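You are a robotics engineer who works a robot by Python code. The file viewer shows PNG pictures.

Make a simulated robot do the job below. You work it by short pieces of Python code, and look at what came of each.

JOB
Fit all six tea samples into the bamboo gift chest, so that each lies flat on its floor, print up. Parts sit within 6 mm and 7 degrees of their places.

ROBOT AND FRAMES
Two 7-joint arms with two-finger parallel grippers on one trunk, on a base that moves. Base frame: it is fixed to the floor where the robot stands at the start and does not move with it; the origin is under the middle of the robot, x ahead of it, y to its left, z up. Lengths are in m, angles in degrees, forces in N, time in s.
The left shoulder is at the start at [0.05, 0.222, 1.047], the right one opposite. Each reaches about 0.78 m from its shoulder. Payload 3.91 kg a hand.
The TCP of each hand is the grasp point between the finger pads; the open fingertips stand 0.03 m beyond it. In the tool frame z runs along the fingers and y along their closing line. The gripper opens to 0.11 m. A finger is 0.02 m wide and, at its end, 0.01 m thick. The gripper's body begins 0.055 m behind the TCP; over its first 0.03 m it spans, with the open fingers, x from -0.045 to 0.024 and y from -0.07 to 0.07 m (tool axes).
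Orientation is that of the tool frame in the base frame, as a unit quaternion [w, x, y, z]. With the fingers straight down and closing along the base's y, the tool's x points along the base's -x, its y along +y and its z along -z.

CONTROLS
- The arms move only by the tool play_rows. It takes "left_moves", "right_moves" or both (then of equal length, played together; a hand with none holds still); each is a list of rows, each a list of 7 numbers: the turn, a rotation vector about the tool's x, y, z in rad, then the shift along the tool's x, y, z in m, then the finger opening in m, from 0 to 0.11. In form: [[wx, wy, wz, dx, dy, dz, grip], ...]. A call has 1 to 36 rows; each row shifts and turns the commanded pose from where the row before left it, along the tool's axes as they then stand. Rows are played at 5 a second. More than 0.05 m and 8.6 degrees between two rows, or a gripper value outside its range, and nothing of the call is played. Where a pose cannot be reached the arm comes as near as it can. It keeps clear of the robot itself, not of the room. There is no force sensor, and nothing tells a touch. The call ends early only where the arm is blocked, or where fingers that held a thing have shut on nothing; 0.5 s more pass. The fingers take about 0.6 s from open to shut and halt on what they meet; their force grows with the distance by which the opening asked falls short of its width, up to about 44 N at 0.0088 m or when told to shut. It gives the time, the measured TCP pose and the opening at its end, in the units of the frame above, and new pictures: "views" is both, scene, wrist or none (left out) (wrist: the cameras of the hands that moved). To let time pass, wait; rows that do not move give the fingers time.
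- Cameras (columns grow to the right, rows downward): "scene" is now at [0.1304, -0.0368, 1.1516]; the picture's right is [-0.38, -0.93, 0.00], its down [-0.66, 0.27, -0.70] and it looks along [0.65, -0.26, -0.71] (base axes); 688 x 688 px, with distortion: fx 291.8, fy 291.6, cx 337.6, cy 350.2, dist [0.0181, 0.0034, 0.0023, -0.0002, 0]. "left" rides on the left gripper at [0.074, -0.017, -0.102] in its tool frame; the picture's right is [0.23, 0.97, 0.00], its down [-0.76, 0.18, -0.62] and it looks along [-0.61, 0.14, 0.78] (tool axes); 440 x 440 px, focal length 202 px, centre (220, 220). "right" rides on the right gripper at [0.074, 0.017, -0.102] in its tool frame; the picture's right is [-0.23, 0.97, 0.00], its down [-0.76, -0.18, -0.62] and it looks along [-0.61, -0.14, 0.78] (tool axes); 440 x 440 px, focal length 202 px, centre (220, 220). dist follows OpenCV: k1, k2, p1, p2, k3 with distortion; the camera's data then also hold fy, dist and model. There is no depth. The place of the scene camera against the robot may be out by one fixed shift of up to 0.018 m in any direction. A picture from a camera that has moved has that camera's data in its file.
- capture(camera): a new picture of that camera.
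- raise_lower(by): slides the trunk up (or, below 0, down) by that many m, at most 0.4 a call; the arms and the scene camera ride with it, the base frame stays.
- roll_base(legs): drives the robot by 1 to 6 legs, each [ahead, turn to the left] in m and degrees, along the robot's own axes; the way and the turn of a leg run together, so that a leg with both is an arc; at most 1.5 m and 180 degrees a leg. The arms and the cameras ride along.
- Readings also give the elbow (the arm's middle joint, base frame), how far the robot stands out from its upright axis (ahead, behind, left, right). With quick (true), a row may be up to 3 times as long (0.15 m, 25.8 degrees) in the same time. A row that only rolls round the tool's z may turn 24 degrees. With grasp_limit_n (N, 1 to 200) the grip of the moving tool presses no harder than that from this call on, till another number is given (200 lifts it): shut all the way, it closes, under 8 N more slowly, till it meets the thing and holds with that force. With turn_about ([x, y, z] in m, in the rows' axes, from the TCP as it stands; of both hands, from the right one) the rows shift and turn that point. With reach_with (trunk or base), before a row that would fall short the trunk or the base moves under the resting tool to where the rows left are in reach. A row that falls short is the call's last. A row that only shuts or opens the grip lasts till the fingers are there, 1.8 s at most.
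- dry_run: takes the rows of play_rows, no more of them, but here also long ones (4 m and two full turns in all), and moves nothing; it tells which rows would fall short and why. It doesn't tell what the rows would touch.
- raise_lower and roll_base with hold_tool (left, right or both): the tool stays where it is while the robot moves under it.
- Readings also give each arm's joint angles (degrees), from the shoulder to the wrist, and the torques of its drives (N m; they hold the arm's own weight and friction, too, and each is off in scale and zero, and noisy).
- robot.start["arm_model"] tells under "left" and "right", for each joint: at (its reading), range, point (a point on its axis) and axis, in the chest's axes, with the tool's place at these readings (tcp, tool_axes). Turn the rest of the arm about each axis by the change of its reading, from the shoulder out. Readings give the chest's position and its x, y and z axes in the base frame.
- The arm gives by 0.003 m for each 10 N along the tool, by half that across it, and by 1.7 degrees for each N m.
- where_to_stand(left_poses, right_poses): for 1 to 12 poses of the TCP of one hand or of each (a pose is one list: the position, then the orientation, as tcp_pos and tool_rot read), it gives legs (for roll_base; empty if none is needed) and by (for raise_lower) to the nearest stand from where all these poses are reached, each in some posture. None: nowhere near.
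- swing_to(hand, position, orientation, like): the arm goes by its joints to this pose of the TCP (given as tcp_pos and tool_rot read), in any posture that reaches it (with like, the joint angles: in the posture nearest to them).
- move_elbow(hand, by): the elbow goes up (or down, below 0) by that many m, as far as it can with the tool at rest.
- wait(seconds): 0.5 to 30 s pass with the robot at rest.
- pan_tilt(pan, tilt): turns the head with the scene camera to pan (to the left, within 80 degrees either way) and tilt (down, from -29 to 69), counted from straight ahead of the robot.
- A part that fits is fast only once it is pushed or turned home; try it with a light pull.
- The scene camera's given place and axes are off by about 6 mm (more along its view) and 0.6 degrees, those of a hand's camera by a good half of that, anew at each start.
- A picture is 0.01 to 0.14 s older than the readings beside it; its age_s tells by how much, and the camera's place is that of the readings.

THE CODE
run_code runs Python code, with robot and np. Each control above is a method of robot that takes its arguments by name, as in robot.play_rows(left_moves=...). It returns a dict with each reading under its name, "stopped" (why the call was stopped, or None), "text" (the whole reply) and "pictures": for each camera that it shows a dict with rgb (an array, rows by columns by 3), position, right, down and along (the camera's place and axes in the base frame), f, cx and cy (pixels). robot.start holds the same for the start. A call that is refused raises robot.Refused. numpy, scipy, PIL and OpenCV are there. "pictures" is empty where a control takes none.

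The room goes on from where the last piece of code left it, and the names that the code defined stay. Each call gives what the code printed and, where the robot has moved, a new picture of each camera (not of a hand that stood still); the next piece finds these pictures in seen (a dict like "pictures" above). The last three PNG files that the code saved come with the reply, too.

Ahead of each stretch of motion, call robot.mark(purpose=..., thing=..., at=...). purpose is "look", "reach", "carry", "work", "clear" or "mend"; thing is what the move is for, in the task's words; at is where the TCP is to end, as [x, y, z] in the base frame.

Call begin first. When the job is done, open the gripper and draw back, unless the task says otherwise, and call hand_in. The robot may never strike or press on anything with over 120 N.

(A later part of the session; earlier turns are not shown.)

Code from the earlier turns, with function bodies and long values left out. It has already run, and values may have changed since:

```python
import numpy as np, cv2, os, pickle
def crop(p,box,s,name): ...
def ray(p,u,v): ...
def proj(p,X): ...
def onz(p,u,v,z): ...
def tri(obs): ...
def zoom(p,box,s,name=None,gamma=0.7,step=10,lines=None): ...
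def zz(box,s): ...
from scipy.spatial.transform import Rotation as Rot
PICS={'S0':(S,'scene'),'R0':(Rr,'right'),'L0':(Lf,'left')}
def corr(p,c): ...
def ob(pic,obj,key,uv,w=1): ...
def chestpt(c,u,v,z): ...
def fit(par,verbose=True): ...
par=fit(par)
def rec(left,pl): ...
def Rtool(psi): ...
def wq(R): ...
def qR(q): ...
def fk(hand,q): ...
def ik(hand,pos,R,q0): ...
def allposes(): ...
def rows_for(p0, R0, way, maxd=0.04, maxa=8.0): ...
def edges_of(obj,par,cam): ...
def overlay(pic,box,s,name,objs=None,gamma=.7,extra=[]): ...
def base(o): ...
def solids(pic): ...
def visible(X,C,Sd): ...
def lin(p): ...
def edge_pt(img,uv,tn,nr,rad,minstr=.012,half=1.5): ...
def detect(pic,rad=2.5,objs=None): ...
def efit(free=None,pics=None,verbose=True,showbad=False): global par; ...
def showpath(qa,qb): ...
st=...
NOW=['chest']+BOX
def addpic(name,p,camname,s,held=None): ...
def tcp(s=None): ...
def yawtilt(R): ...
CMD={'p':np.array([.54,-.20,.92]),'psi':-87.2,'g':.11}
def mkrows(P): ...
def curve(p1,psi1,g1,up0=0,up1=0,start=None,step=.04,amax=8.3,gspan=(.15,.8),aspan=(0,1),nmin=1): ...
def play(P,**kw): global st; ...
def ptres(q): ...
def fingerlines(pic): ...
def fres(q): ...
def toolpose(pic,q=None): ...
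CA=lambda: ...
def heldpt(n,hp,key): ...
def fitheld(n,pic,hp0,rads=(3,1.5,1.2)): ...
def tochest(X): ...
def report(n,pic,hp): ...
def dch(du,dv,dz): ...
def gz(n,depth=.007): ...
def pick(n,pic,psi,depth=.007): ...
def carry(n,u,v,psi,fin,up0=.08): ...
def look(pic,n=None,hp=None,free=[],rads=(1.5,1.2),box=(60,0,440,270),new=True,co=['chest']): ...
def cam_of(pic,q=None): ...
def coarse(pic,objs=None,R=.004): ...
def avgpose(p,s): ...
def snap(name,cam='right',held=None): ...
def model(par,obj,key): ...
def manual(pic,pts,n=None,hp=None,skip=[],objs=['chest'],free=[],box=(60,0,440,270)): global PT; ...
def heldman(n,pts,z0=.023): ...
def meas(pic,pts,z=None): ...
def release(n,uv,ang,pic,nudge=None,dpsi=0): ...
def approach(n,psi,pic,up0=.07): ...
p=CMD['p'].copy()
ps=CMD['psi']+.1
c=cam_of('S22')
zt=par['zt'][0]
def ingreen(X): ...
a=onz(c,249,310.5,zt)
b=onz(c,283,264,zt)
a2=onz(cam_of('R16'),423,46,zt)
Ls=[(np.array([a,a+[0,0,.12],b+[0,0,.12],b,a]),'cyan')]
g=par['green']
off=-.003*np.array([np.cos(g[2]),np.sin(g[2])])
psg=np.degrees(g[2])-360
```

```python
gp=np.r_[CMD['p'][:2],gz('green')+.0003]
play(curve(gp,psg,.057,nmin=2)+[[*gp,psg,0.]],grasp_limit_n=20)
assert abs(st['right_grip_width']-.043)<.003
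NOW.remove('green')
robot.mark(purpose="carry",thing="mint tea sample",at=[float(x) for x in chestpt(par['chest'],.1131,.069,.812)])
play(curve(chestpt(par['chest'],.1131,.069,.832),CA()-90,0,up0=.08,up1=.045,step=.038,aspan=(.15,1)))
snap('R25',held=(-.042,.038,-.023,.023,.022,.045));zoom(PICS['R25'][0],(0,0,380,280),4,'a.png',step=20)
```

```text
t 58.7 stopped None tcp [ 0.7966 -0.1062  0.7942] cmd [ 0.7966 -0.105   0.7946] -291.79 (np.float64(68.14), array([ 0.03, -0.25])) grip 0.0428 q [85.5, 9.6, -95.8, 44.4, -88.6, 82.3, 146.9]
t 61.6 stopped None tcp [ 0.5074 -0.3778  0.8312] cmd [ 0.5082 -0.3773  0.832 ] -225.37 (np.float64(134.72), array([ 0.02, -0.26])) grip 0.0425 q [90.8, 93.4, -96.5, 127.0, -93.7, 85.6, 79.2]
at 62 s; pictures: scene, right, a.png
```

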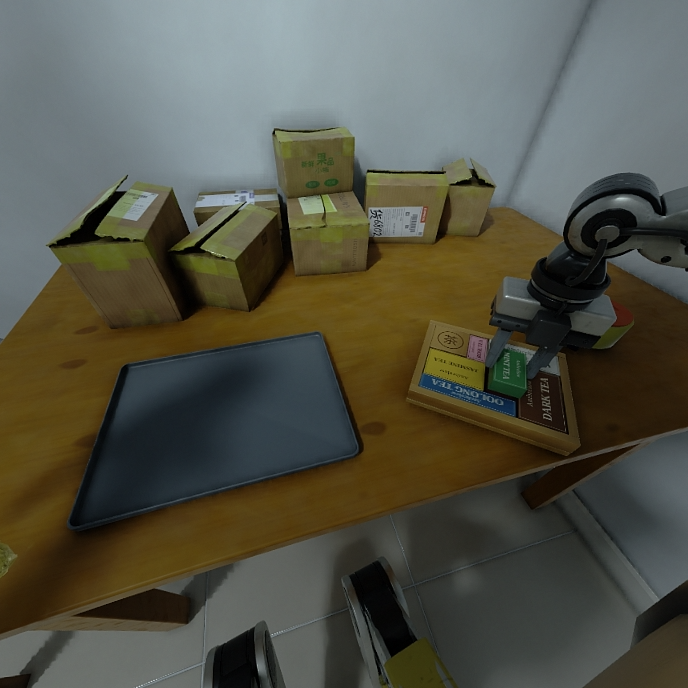

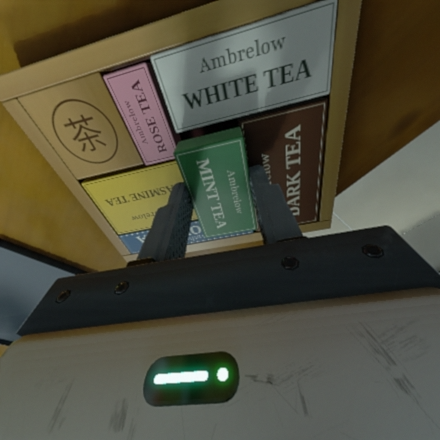

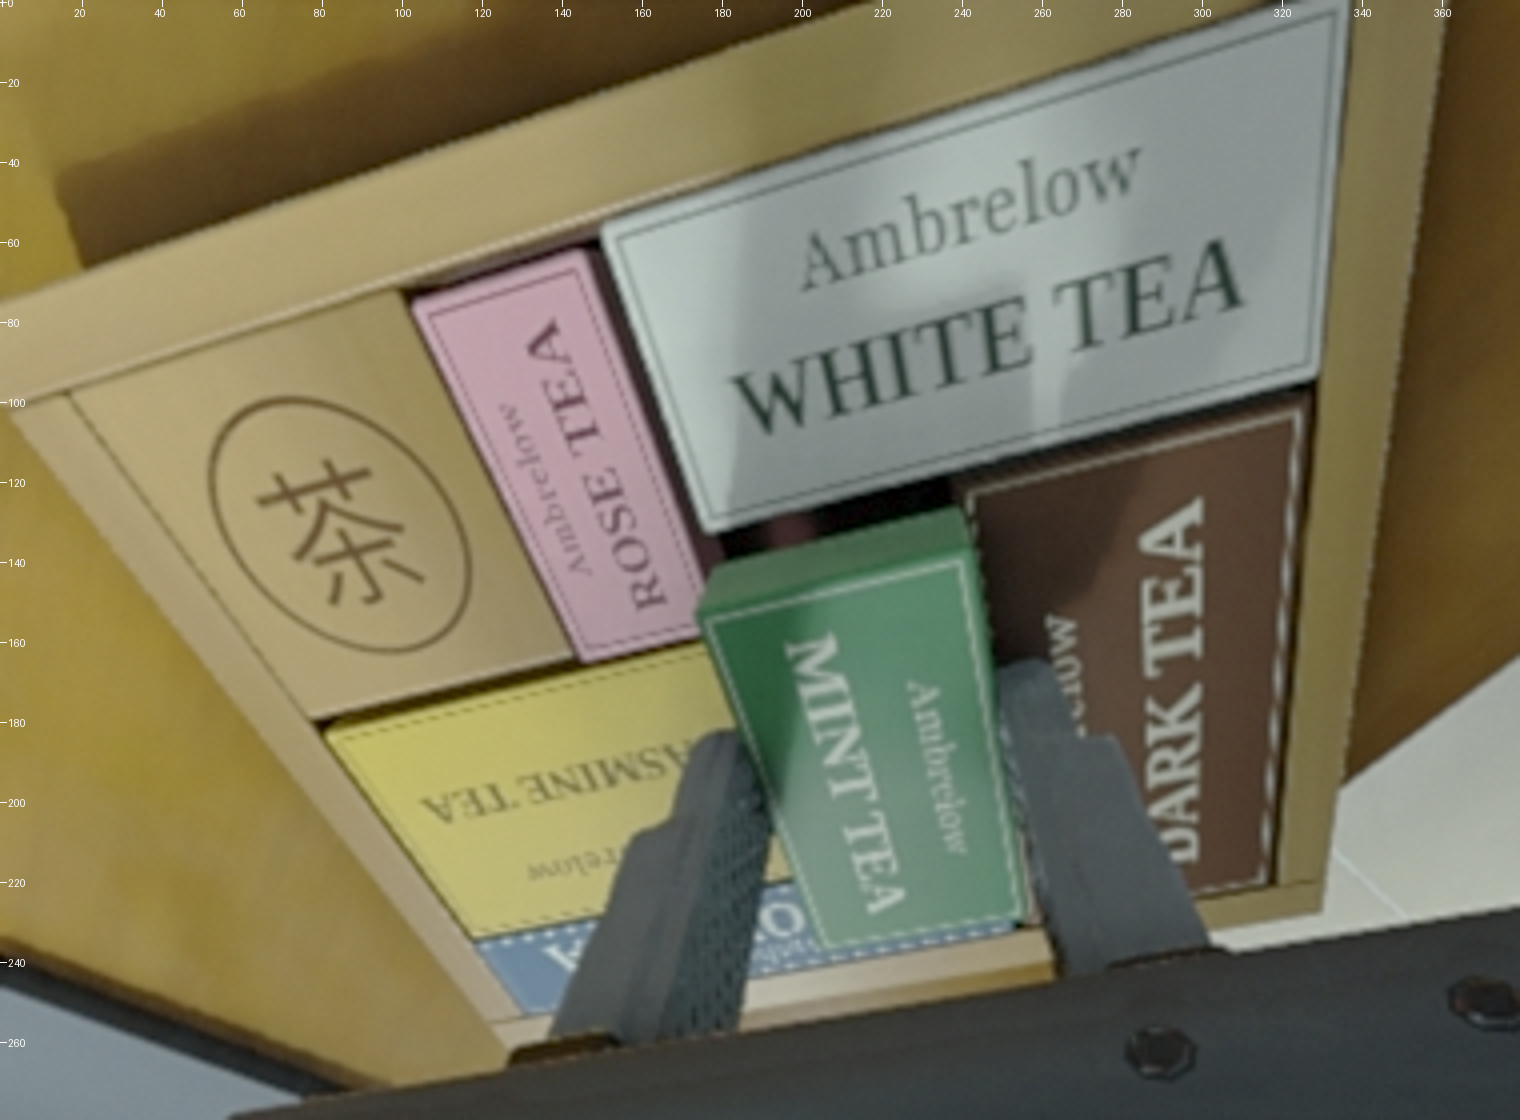

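```python
hp=heldman('green',[(708,621),(960,560),(1021,916),(829,947)],.023)
B=manual('R25',{'FL':(66,391),'BF':(400,289),'BL':(311,722),'NR':(1277,887),'oNR':(1323,911)},'green',hp,skip=[('NL','NR'),('oFR','oFL')],box=(0,0,380,280))
meas('R25',[(705,536),(713,522),(616,238),(1305,365),(968,497),(1297,411),(573,266),(430,307),(587,654),(324,731),(340,738),(474,938)])
```

```text
held [-3.3  0.2 21.4] [-0.18 -0.61 -0.17] [-0.  -0.   0.1  0.2 -0.1 -0.5 -0.1  0.1]
pt res [ 0.5  0.1 -0.2 -0.4 -0.3 -0.5 -0.5 -0.2  0.2  1.1]
tool [ 0.5078 -0.3783  0.8313] err [-0.4 -1.  -0.7] (np.float64(134.58), array([-0.1 , -0.27])) tips over floor 41.6
bottom corners mm
 [[ 93.   29.4  28.9]
 [ 92.9 102.5  28.3]
 [136.1 102.6  28.6]
 [136.2  29.5  29.2]] centre [114.6  66.   28.8]
d_R25 [-0.0005 -0.0001 -0.0001 -0.0002  0.      0.0036] +- [0.0001 0.0001 0.     0.0011 0.0009 0.0008]
rms 0.5855596772457491
tool [ 0.508  -0.3781  0.8317] err [-0.2 -0.8 -0.3] (np.float64(134.53), array([-0.14, -0.33])) tips over floor 42.0
bottom corners mm
 [[ 92.8  29.4  29.3]
 [ 92.7 102.5  28.7]
 [135.9 102.6  29.1]
 [136.   29.4  29.7]] centre [114.3  66.   29.2]
chest NR FR 21 0.4
chest FR BF 19 -0.0
chest BF B 24 -0.3
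chest B BL 17 -0.0
chest BL NL 16 -0.4
chest oNR oFR 20 -0.1
chest oFL oNL 20 0.3
(705, 536) [ 91.2 106.4  21.4]
(713, 522) [ 93.4 108.3  21.4]
(616, 238) [ 93.4 148.3  21.4]
(1305, 365) [192.9 108.9  21.4]
(968, 497) [137.7 102.   21.4]
(1297, 411) [192.2 102.5  21.4]
(573, 266) [ 85.8 146.8  21.4]
(430, 307) [ 62.4 147.1  21.4]
(587, 654) [61.1 91.1 21.4]
(324, 731) [ 1.2 88.3 21.4]
(340, 738) [ 3.4 86.1 21.4]
(474, 938) [ 0.9 29.6 21.4]
at 62 s; pictures: a.png
```

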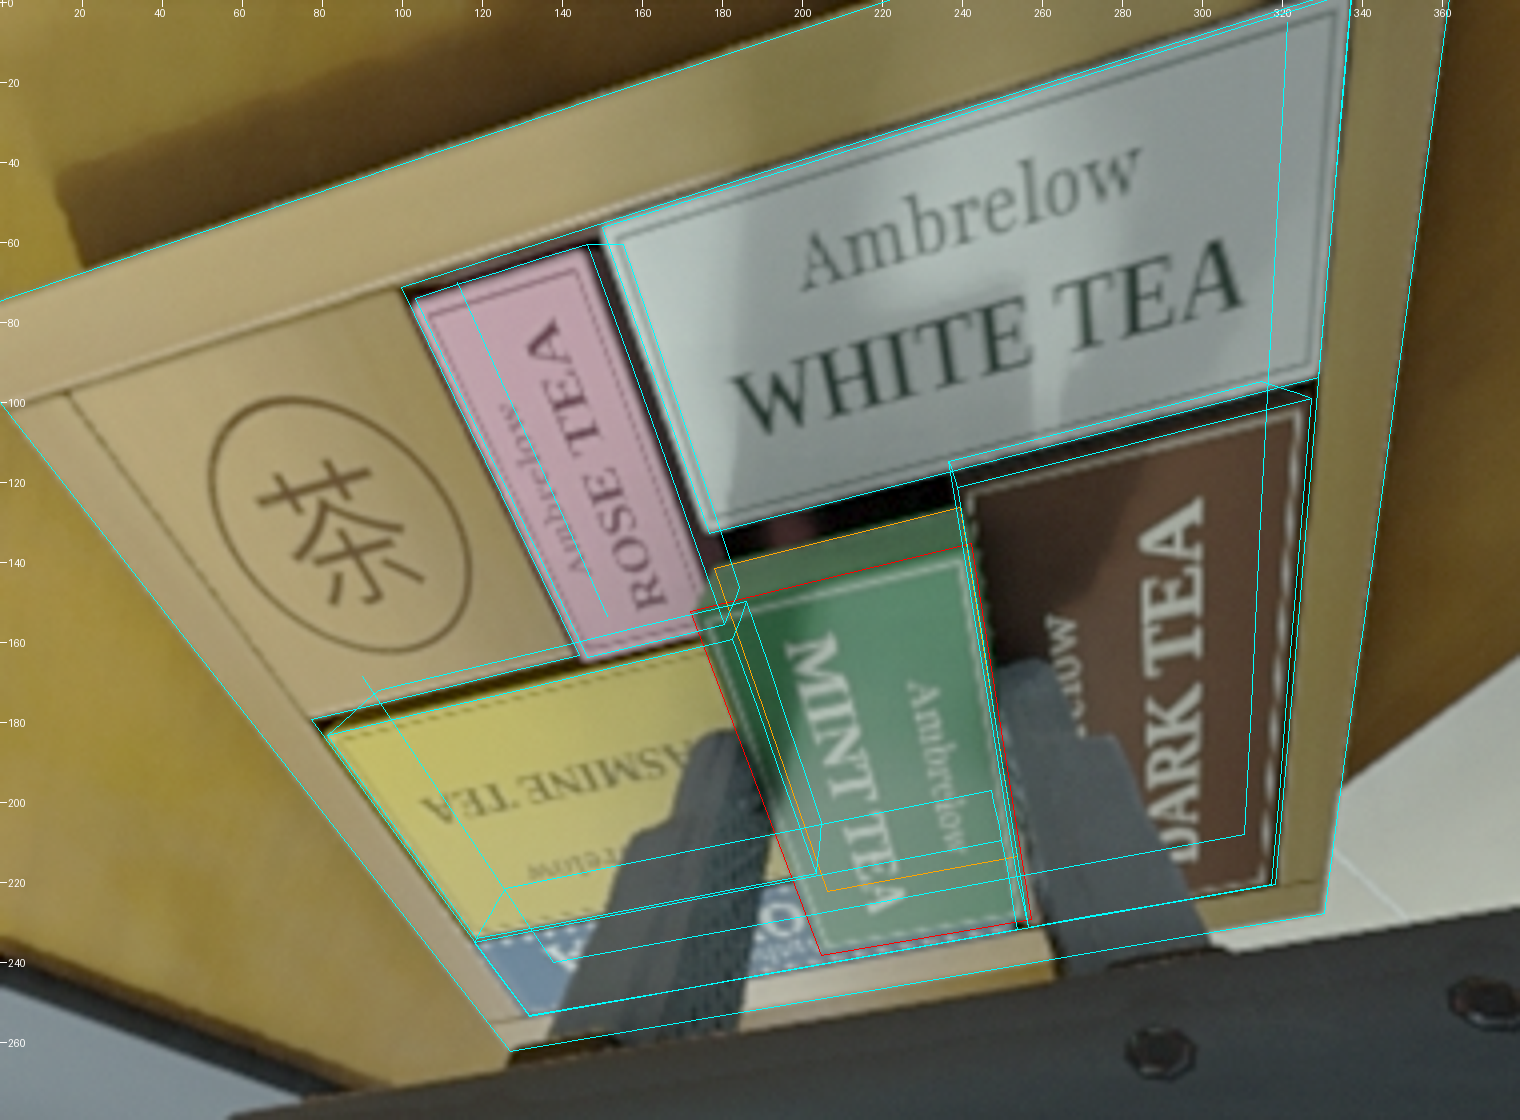

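```python
p=CMD['p'].copy();ps=CMD['psi']
play([[*(p+dch(-1.7,1.5,-3)),ps,0],[*(p+dch(-1.7,1.5,-10.5)),ps,0],[*(p+dch(-1.7,1.5,-19.2)),ps,0]])
snap('R26',held=(-.042,.038,-.023,.023,.022,.045));zoom(PICS['R26'][0],(0,0,380,280),4,'a.png',step=20)
```

```text
t 62.5 stopped None tcp [ 0.5102 -0.3781  0.8122] cmd [ 0.5105 -0.3772  0.8128] -225.37 (np.float64(134.46), array([-0.13, -0.32])) grip 0.0425 q [88.4, 92.2, -98.2, 125.7, -95.9, 82.2, 79.5]
at 62 s; pictures: scene, right, a.png
```

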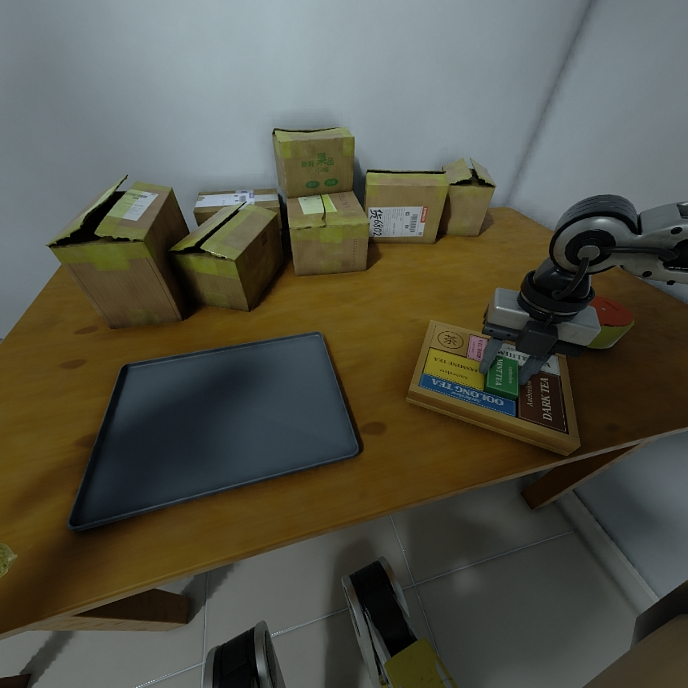

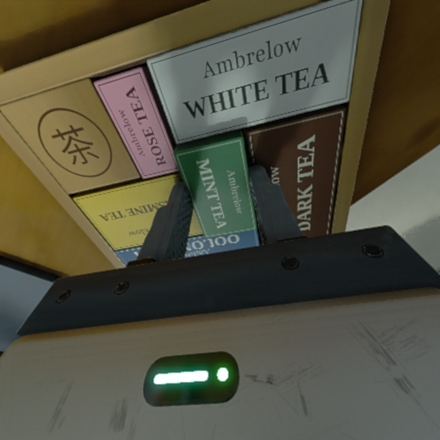

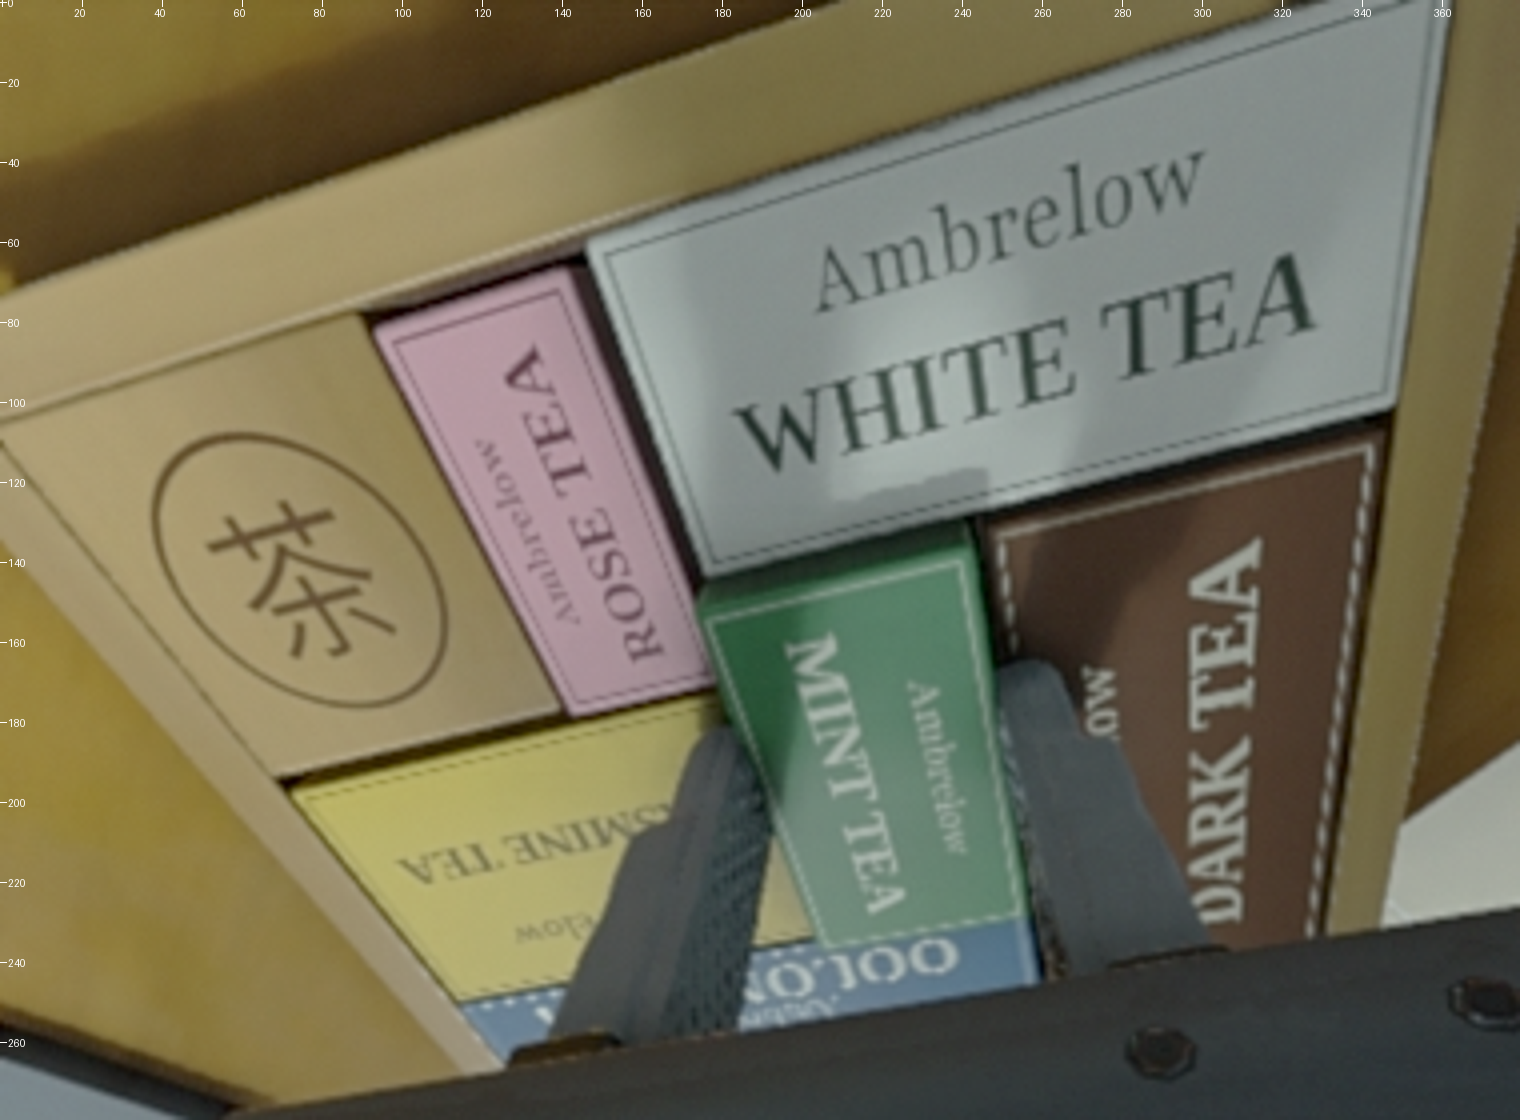

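```python
release('green',(.1127,.0676),np.pi/2,'R27')
zoom(PICS['R27'][0],(0,0,380,280),4,'b.png',step=20)
end=CMD['p']+[0,-.02,.15]
robot.mark(purpose="clear",thing="bamboo gift chest",at=[float(x) for x in end])
play(curve(end,CMD['psi'],.11,up0=.07,gspan=(.25,1)))
snap('R28');snap('S28','scene')
overlay('R28',(80,20,330,220),6,'a.png',objs=NOW);zoom(PICS['S28'][0],(390,300,600,470),6,'c.png',step=20)
```

```text
t 63.0 stopped None tcp [ 0.5101 -0.3782  0.8123] cmd [ 0.5105 -0.3772  0.8128] -225.37 (np.float64(134.36), array([-0.13, -0.32])) grip 0.0554 q [88.4, 92.2, -98.2, 125.8, -95.9, 82.1, 79.5]
t 64.4 stopped None tcp [ 0.5096 -0.3956  0.9641] cmd [ 0.5105 -0.3972  0.9628] -225.37 (np.float64(134.57), array([0.04, 0.11])) grip 0.1099 q [100.5, 91.0, -77.9, 120.3, -78.3, 109.4, 76.8]
at 64 s; pictures: scene, right, b.png, a.png, c.png
```

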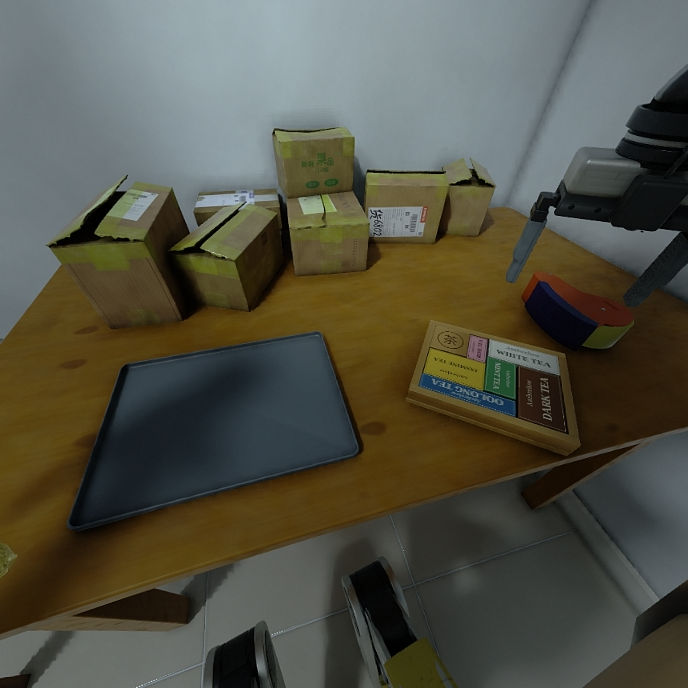

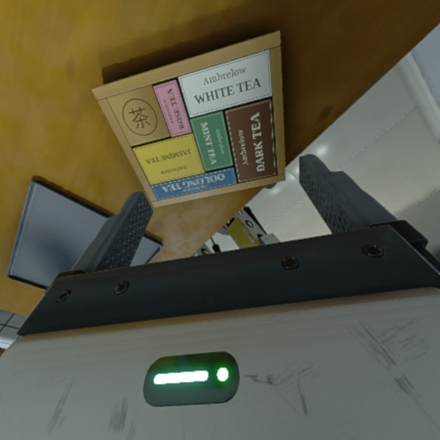

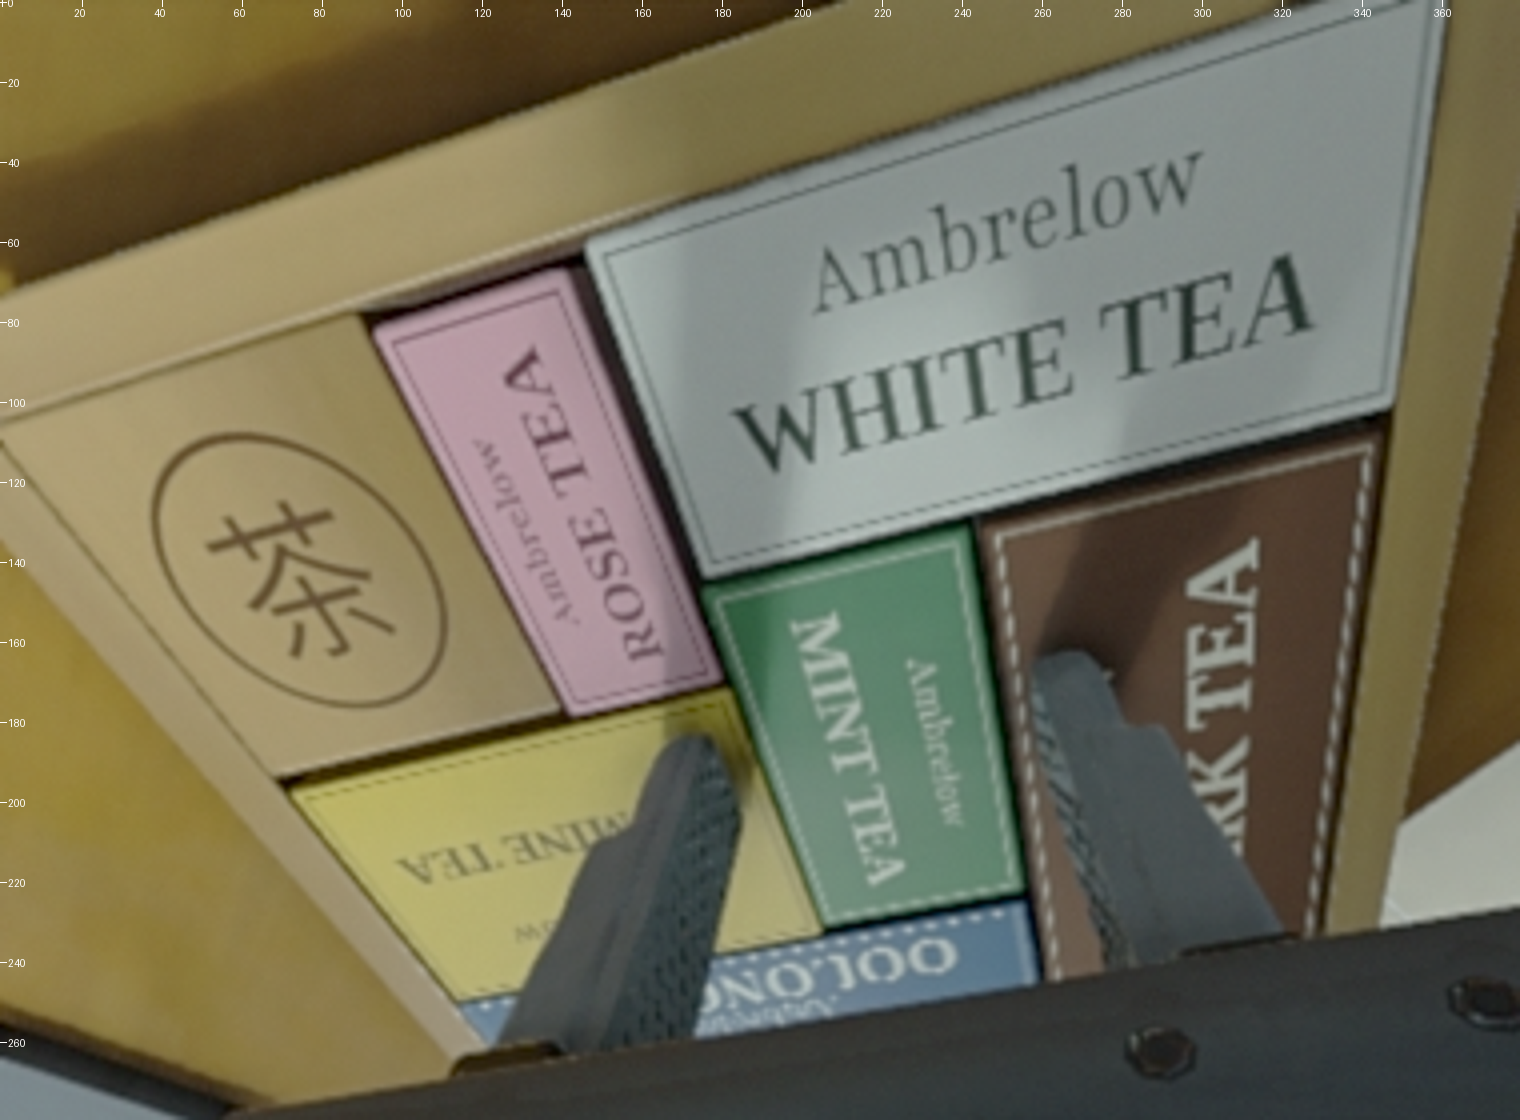

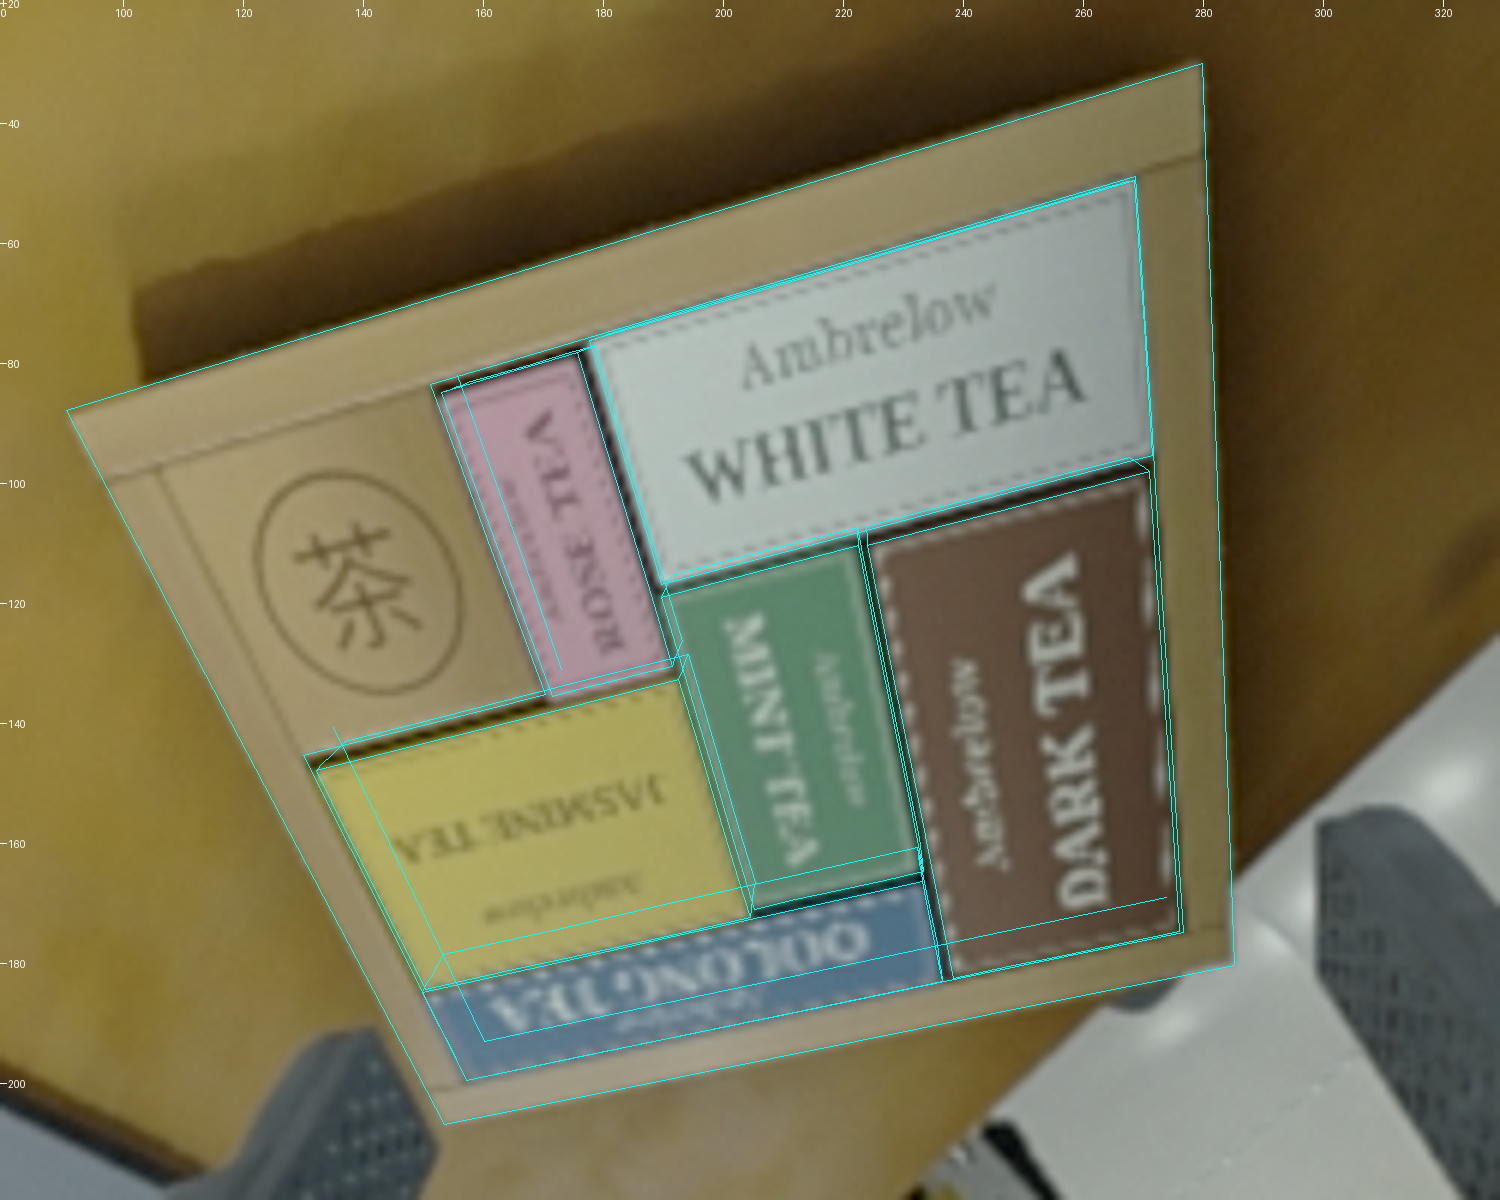

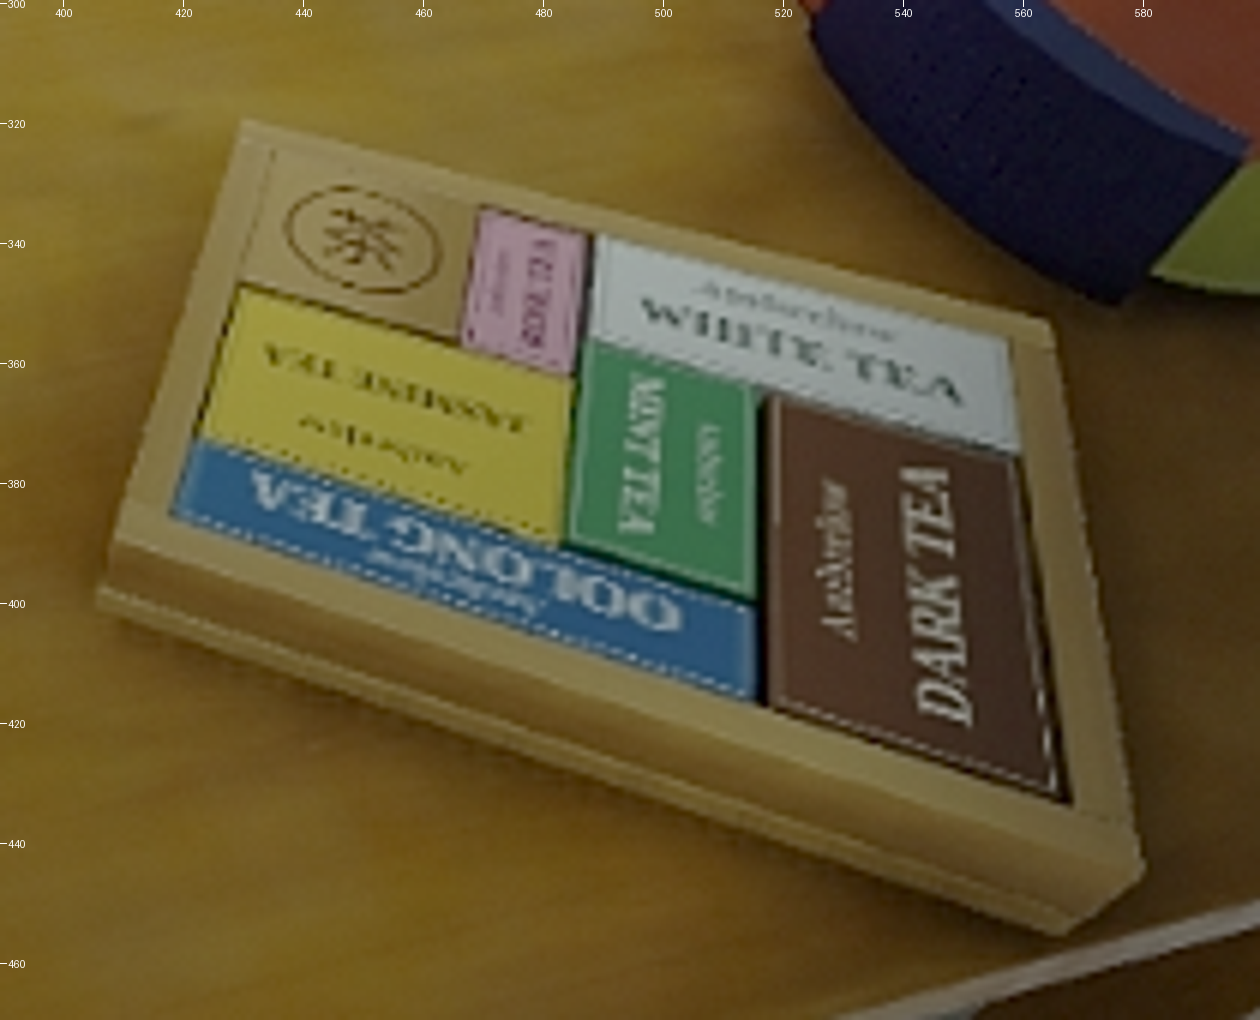

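Request:
hand_in()

```text
Handed in.
```

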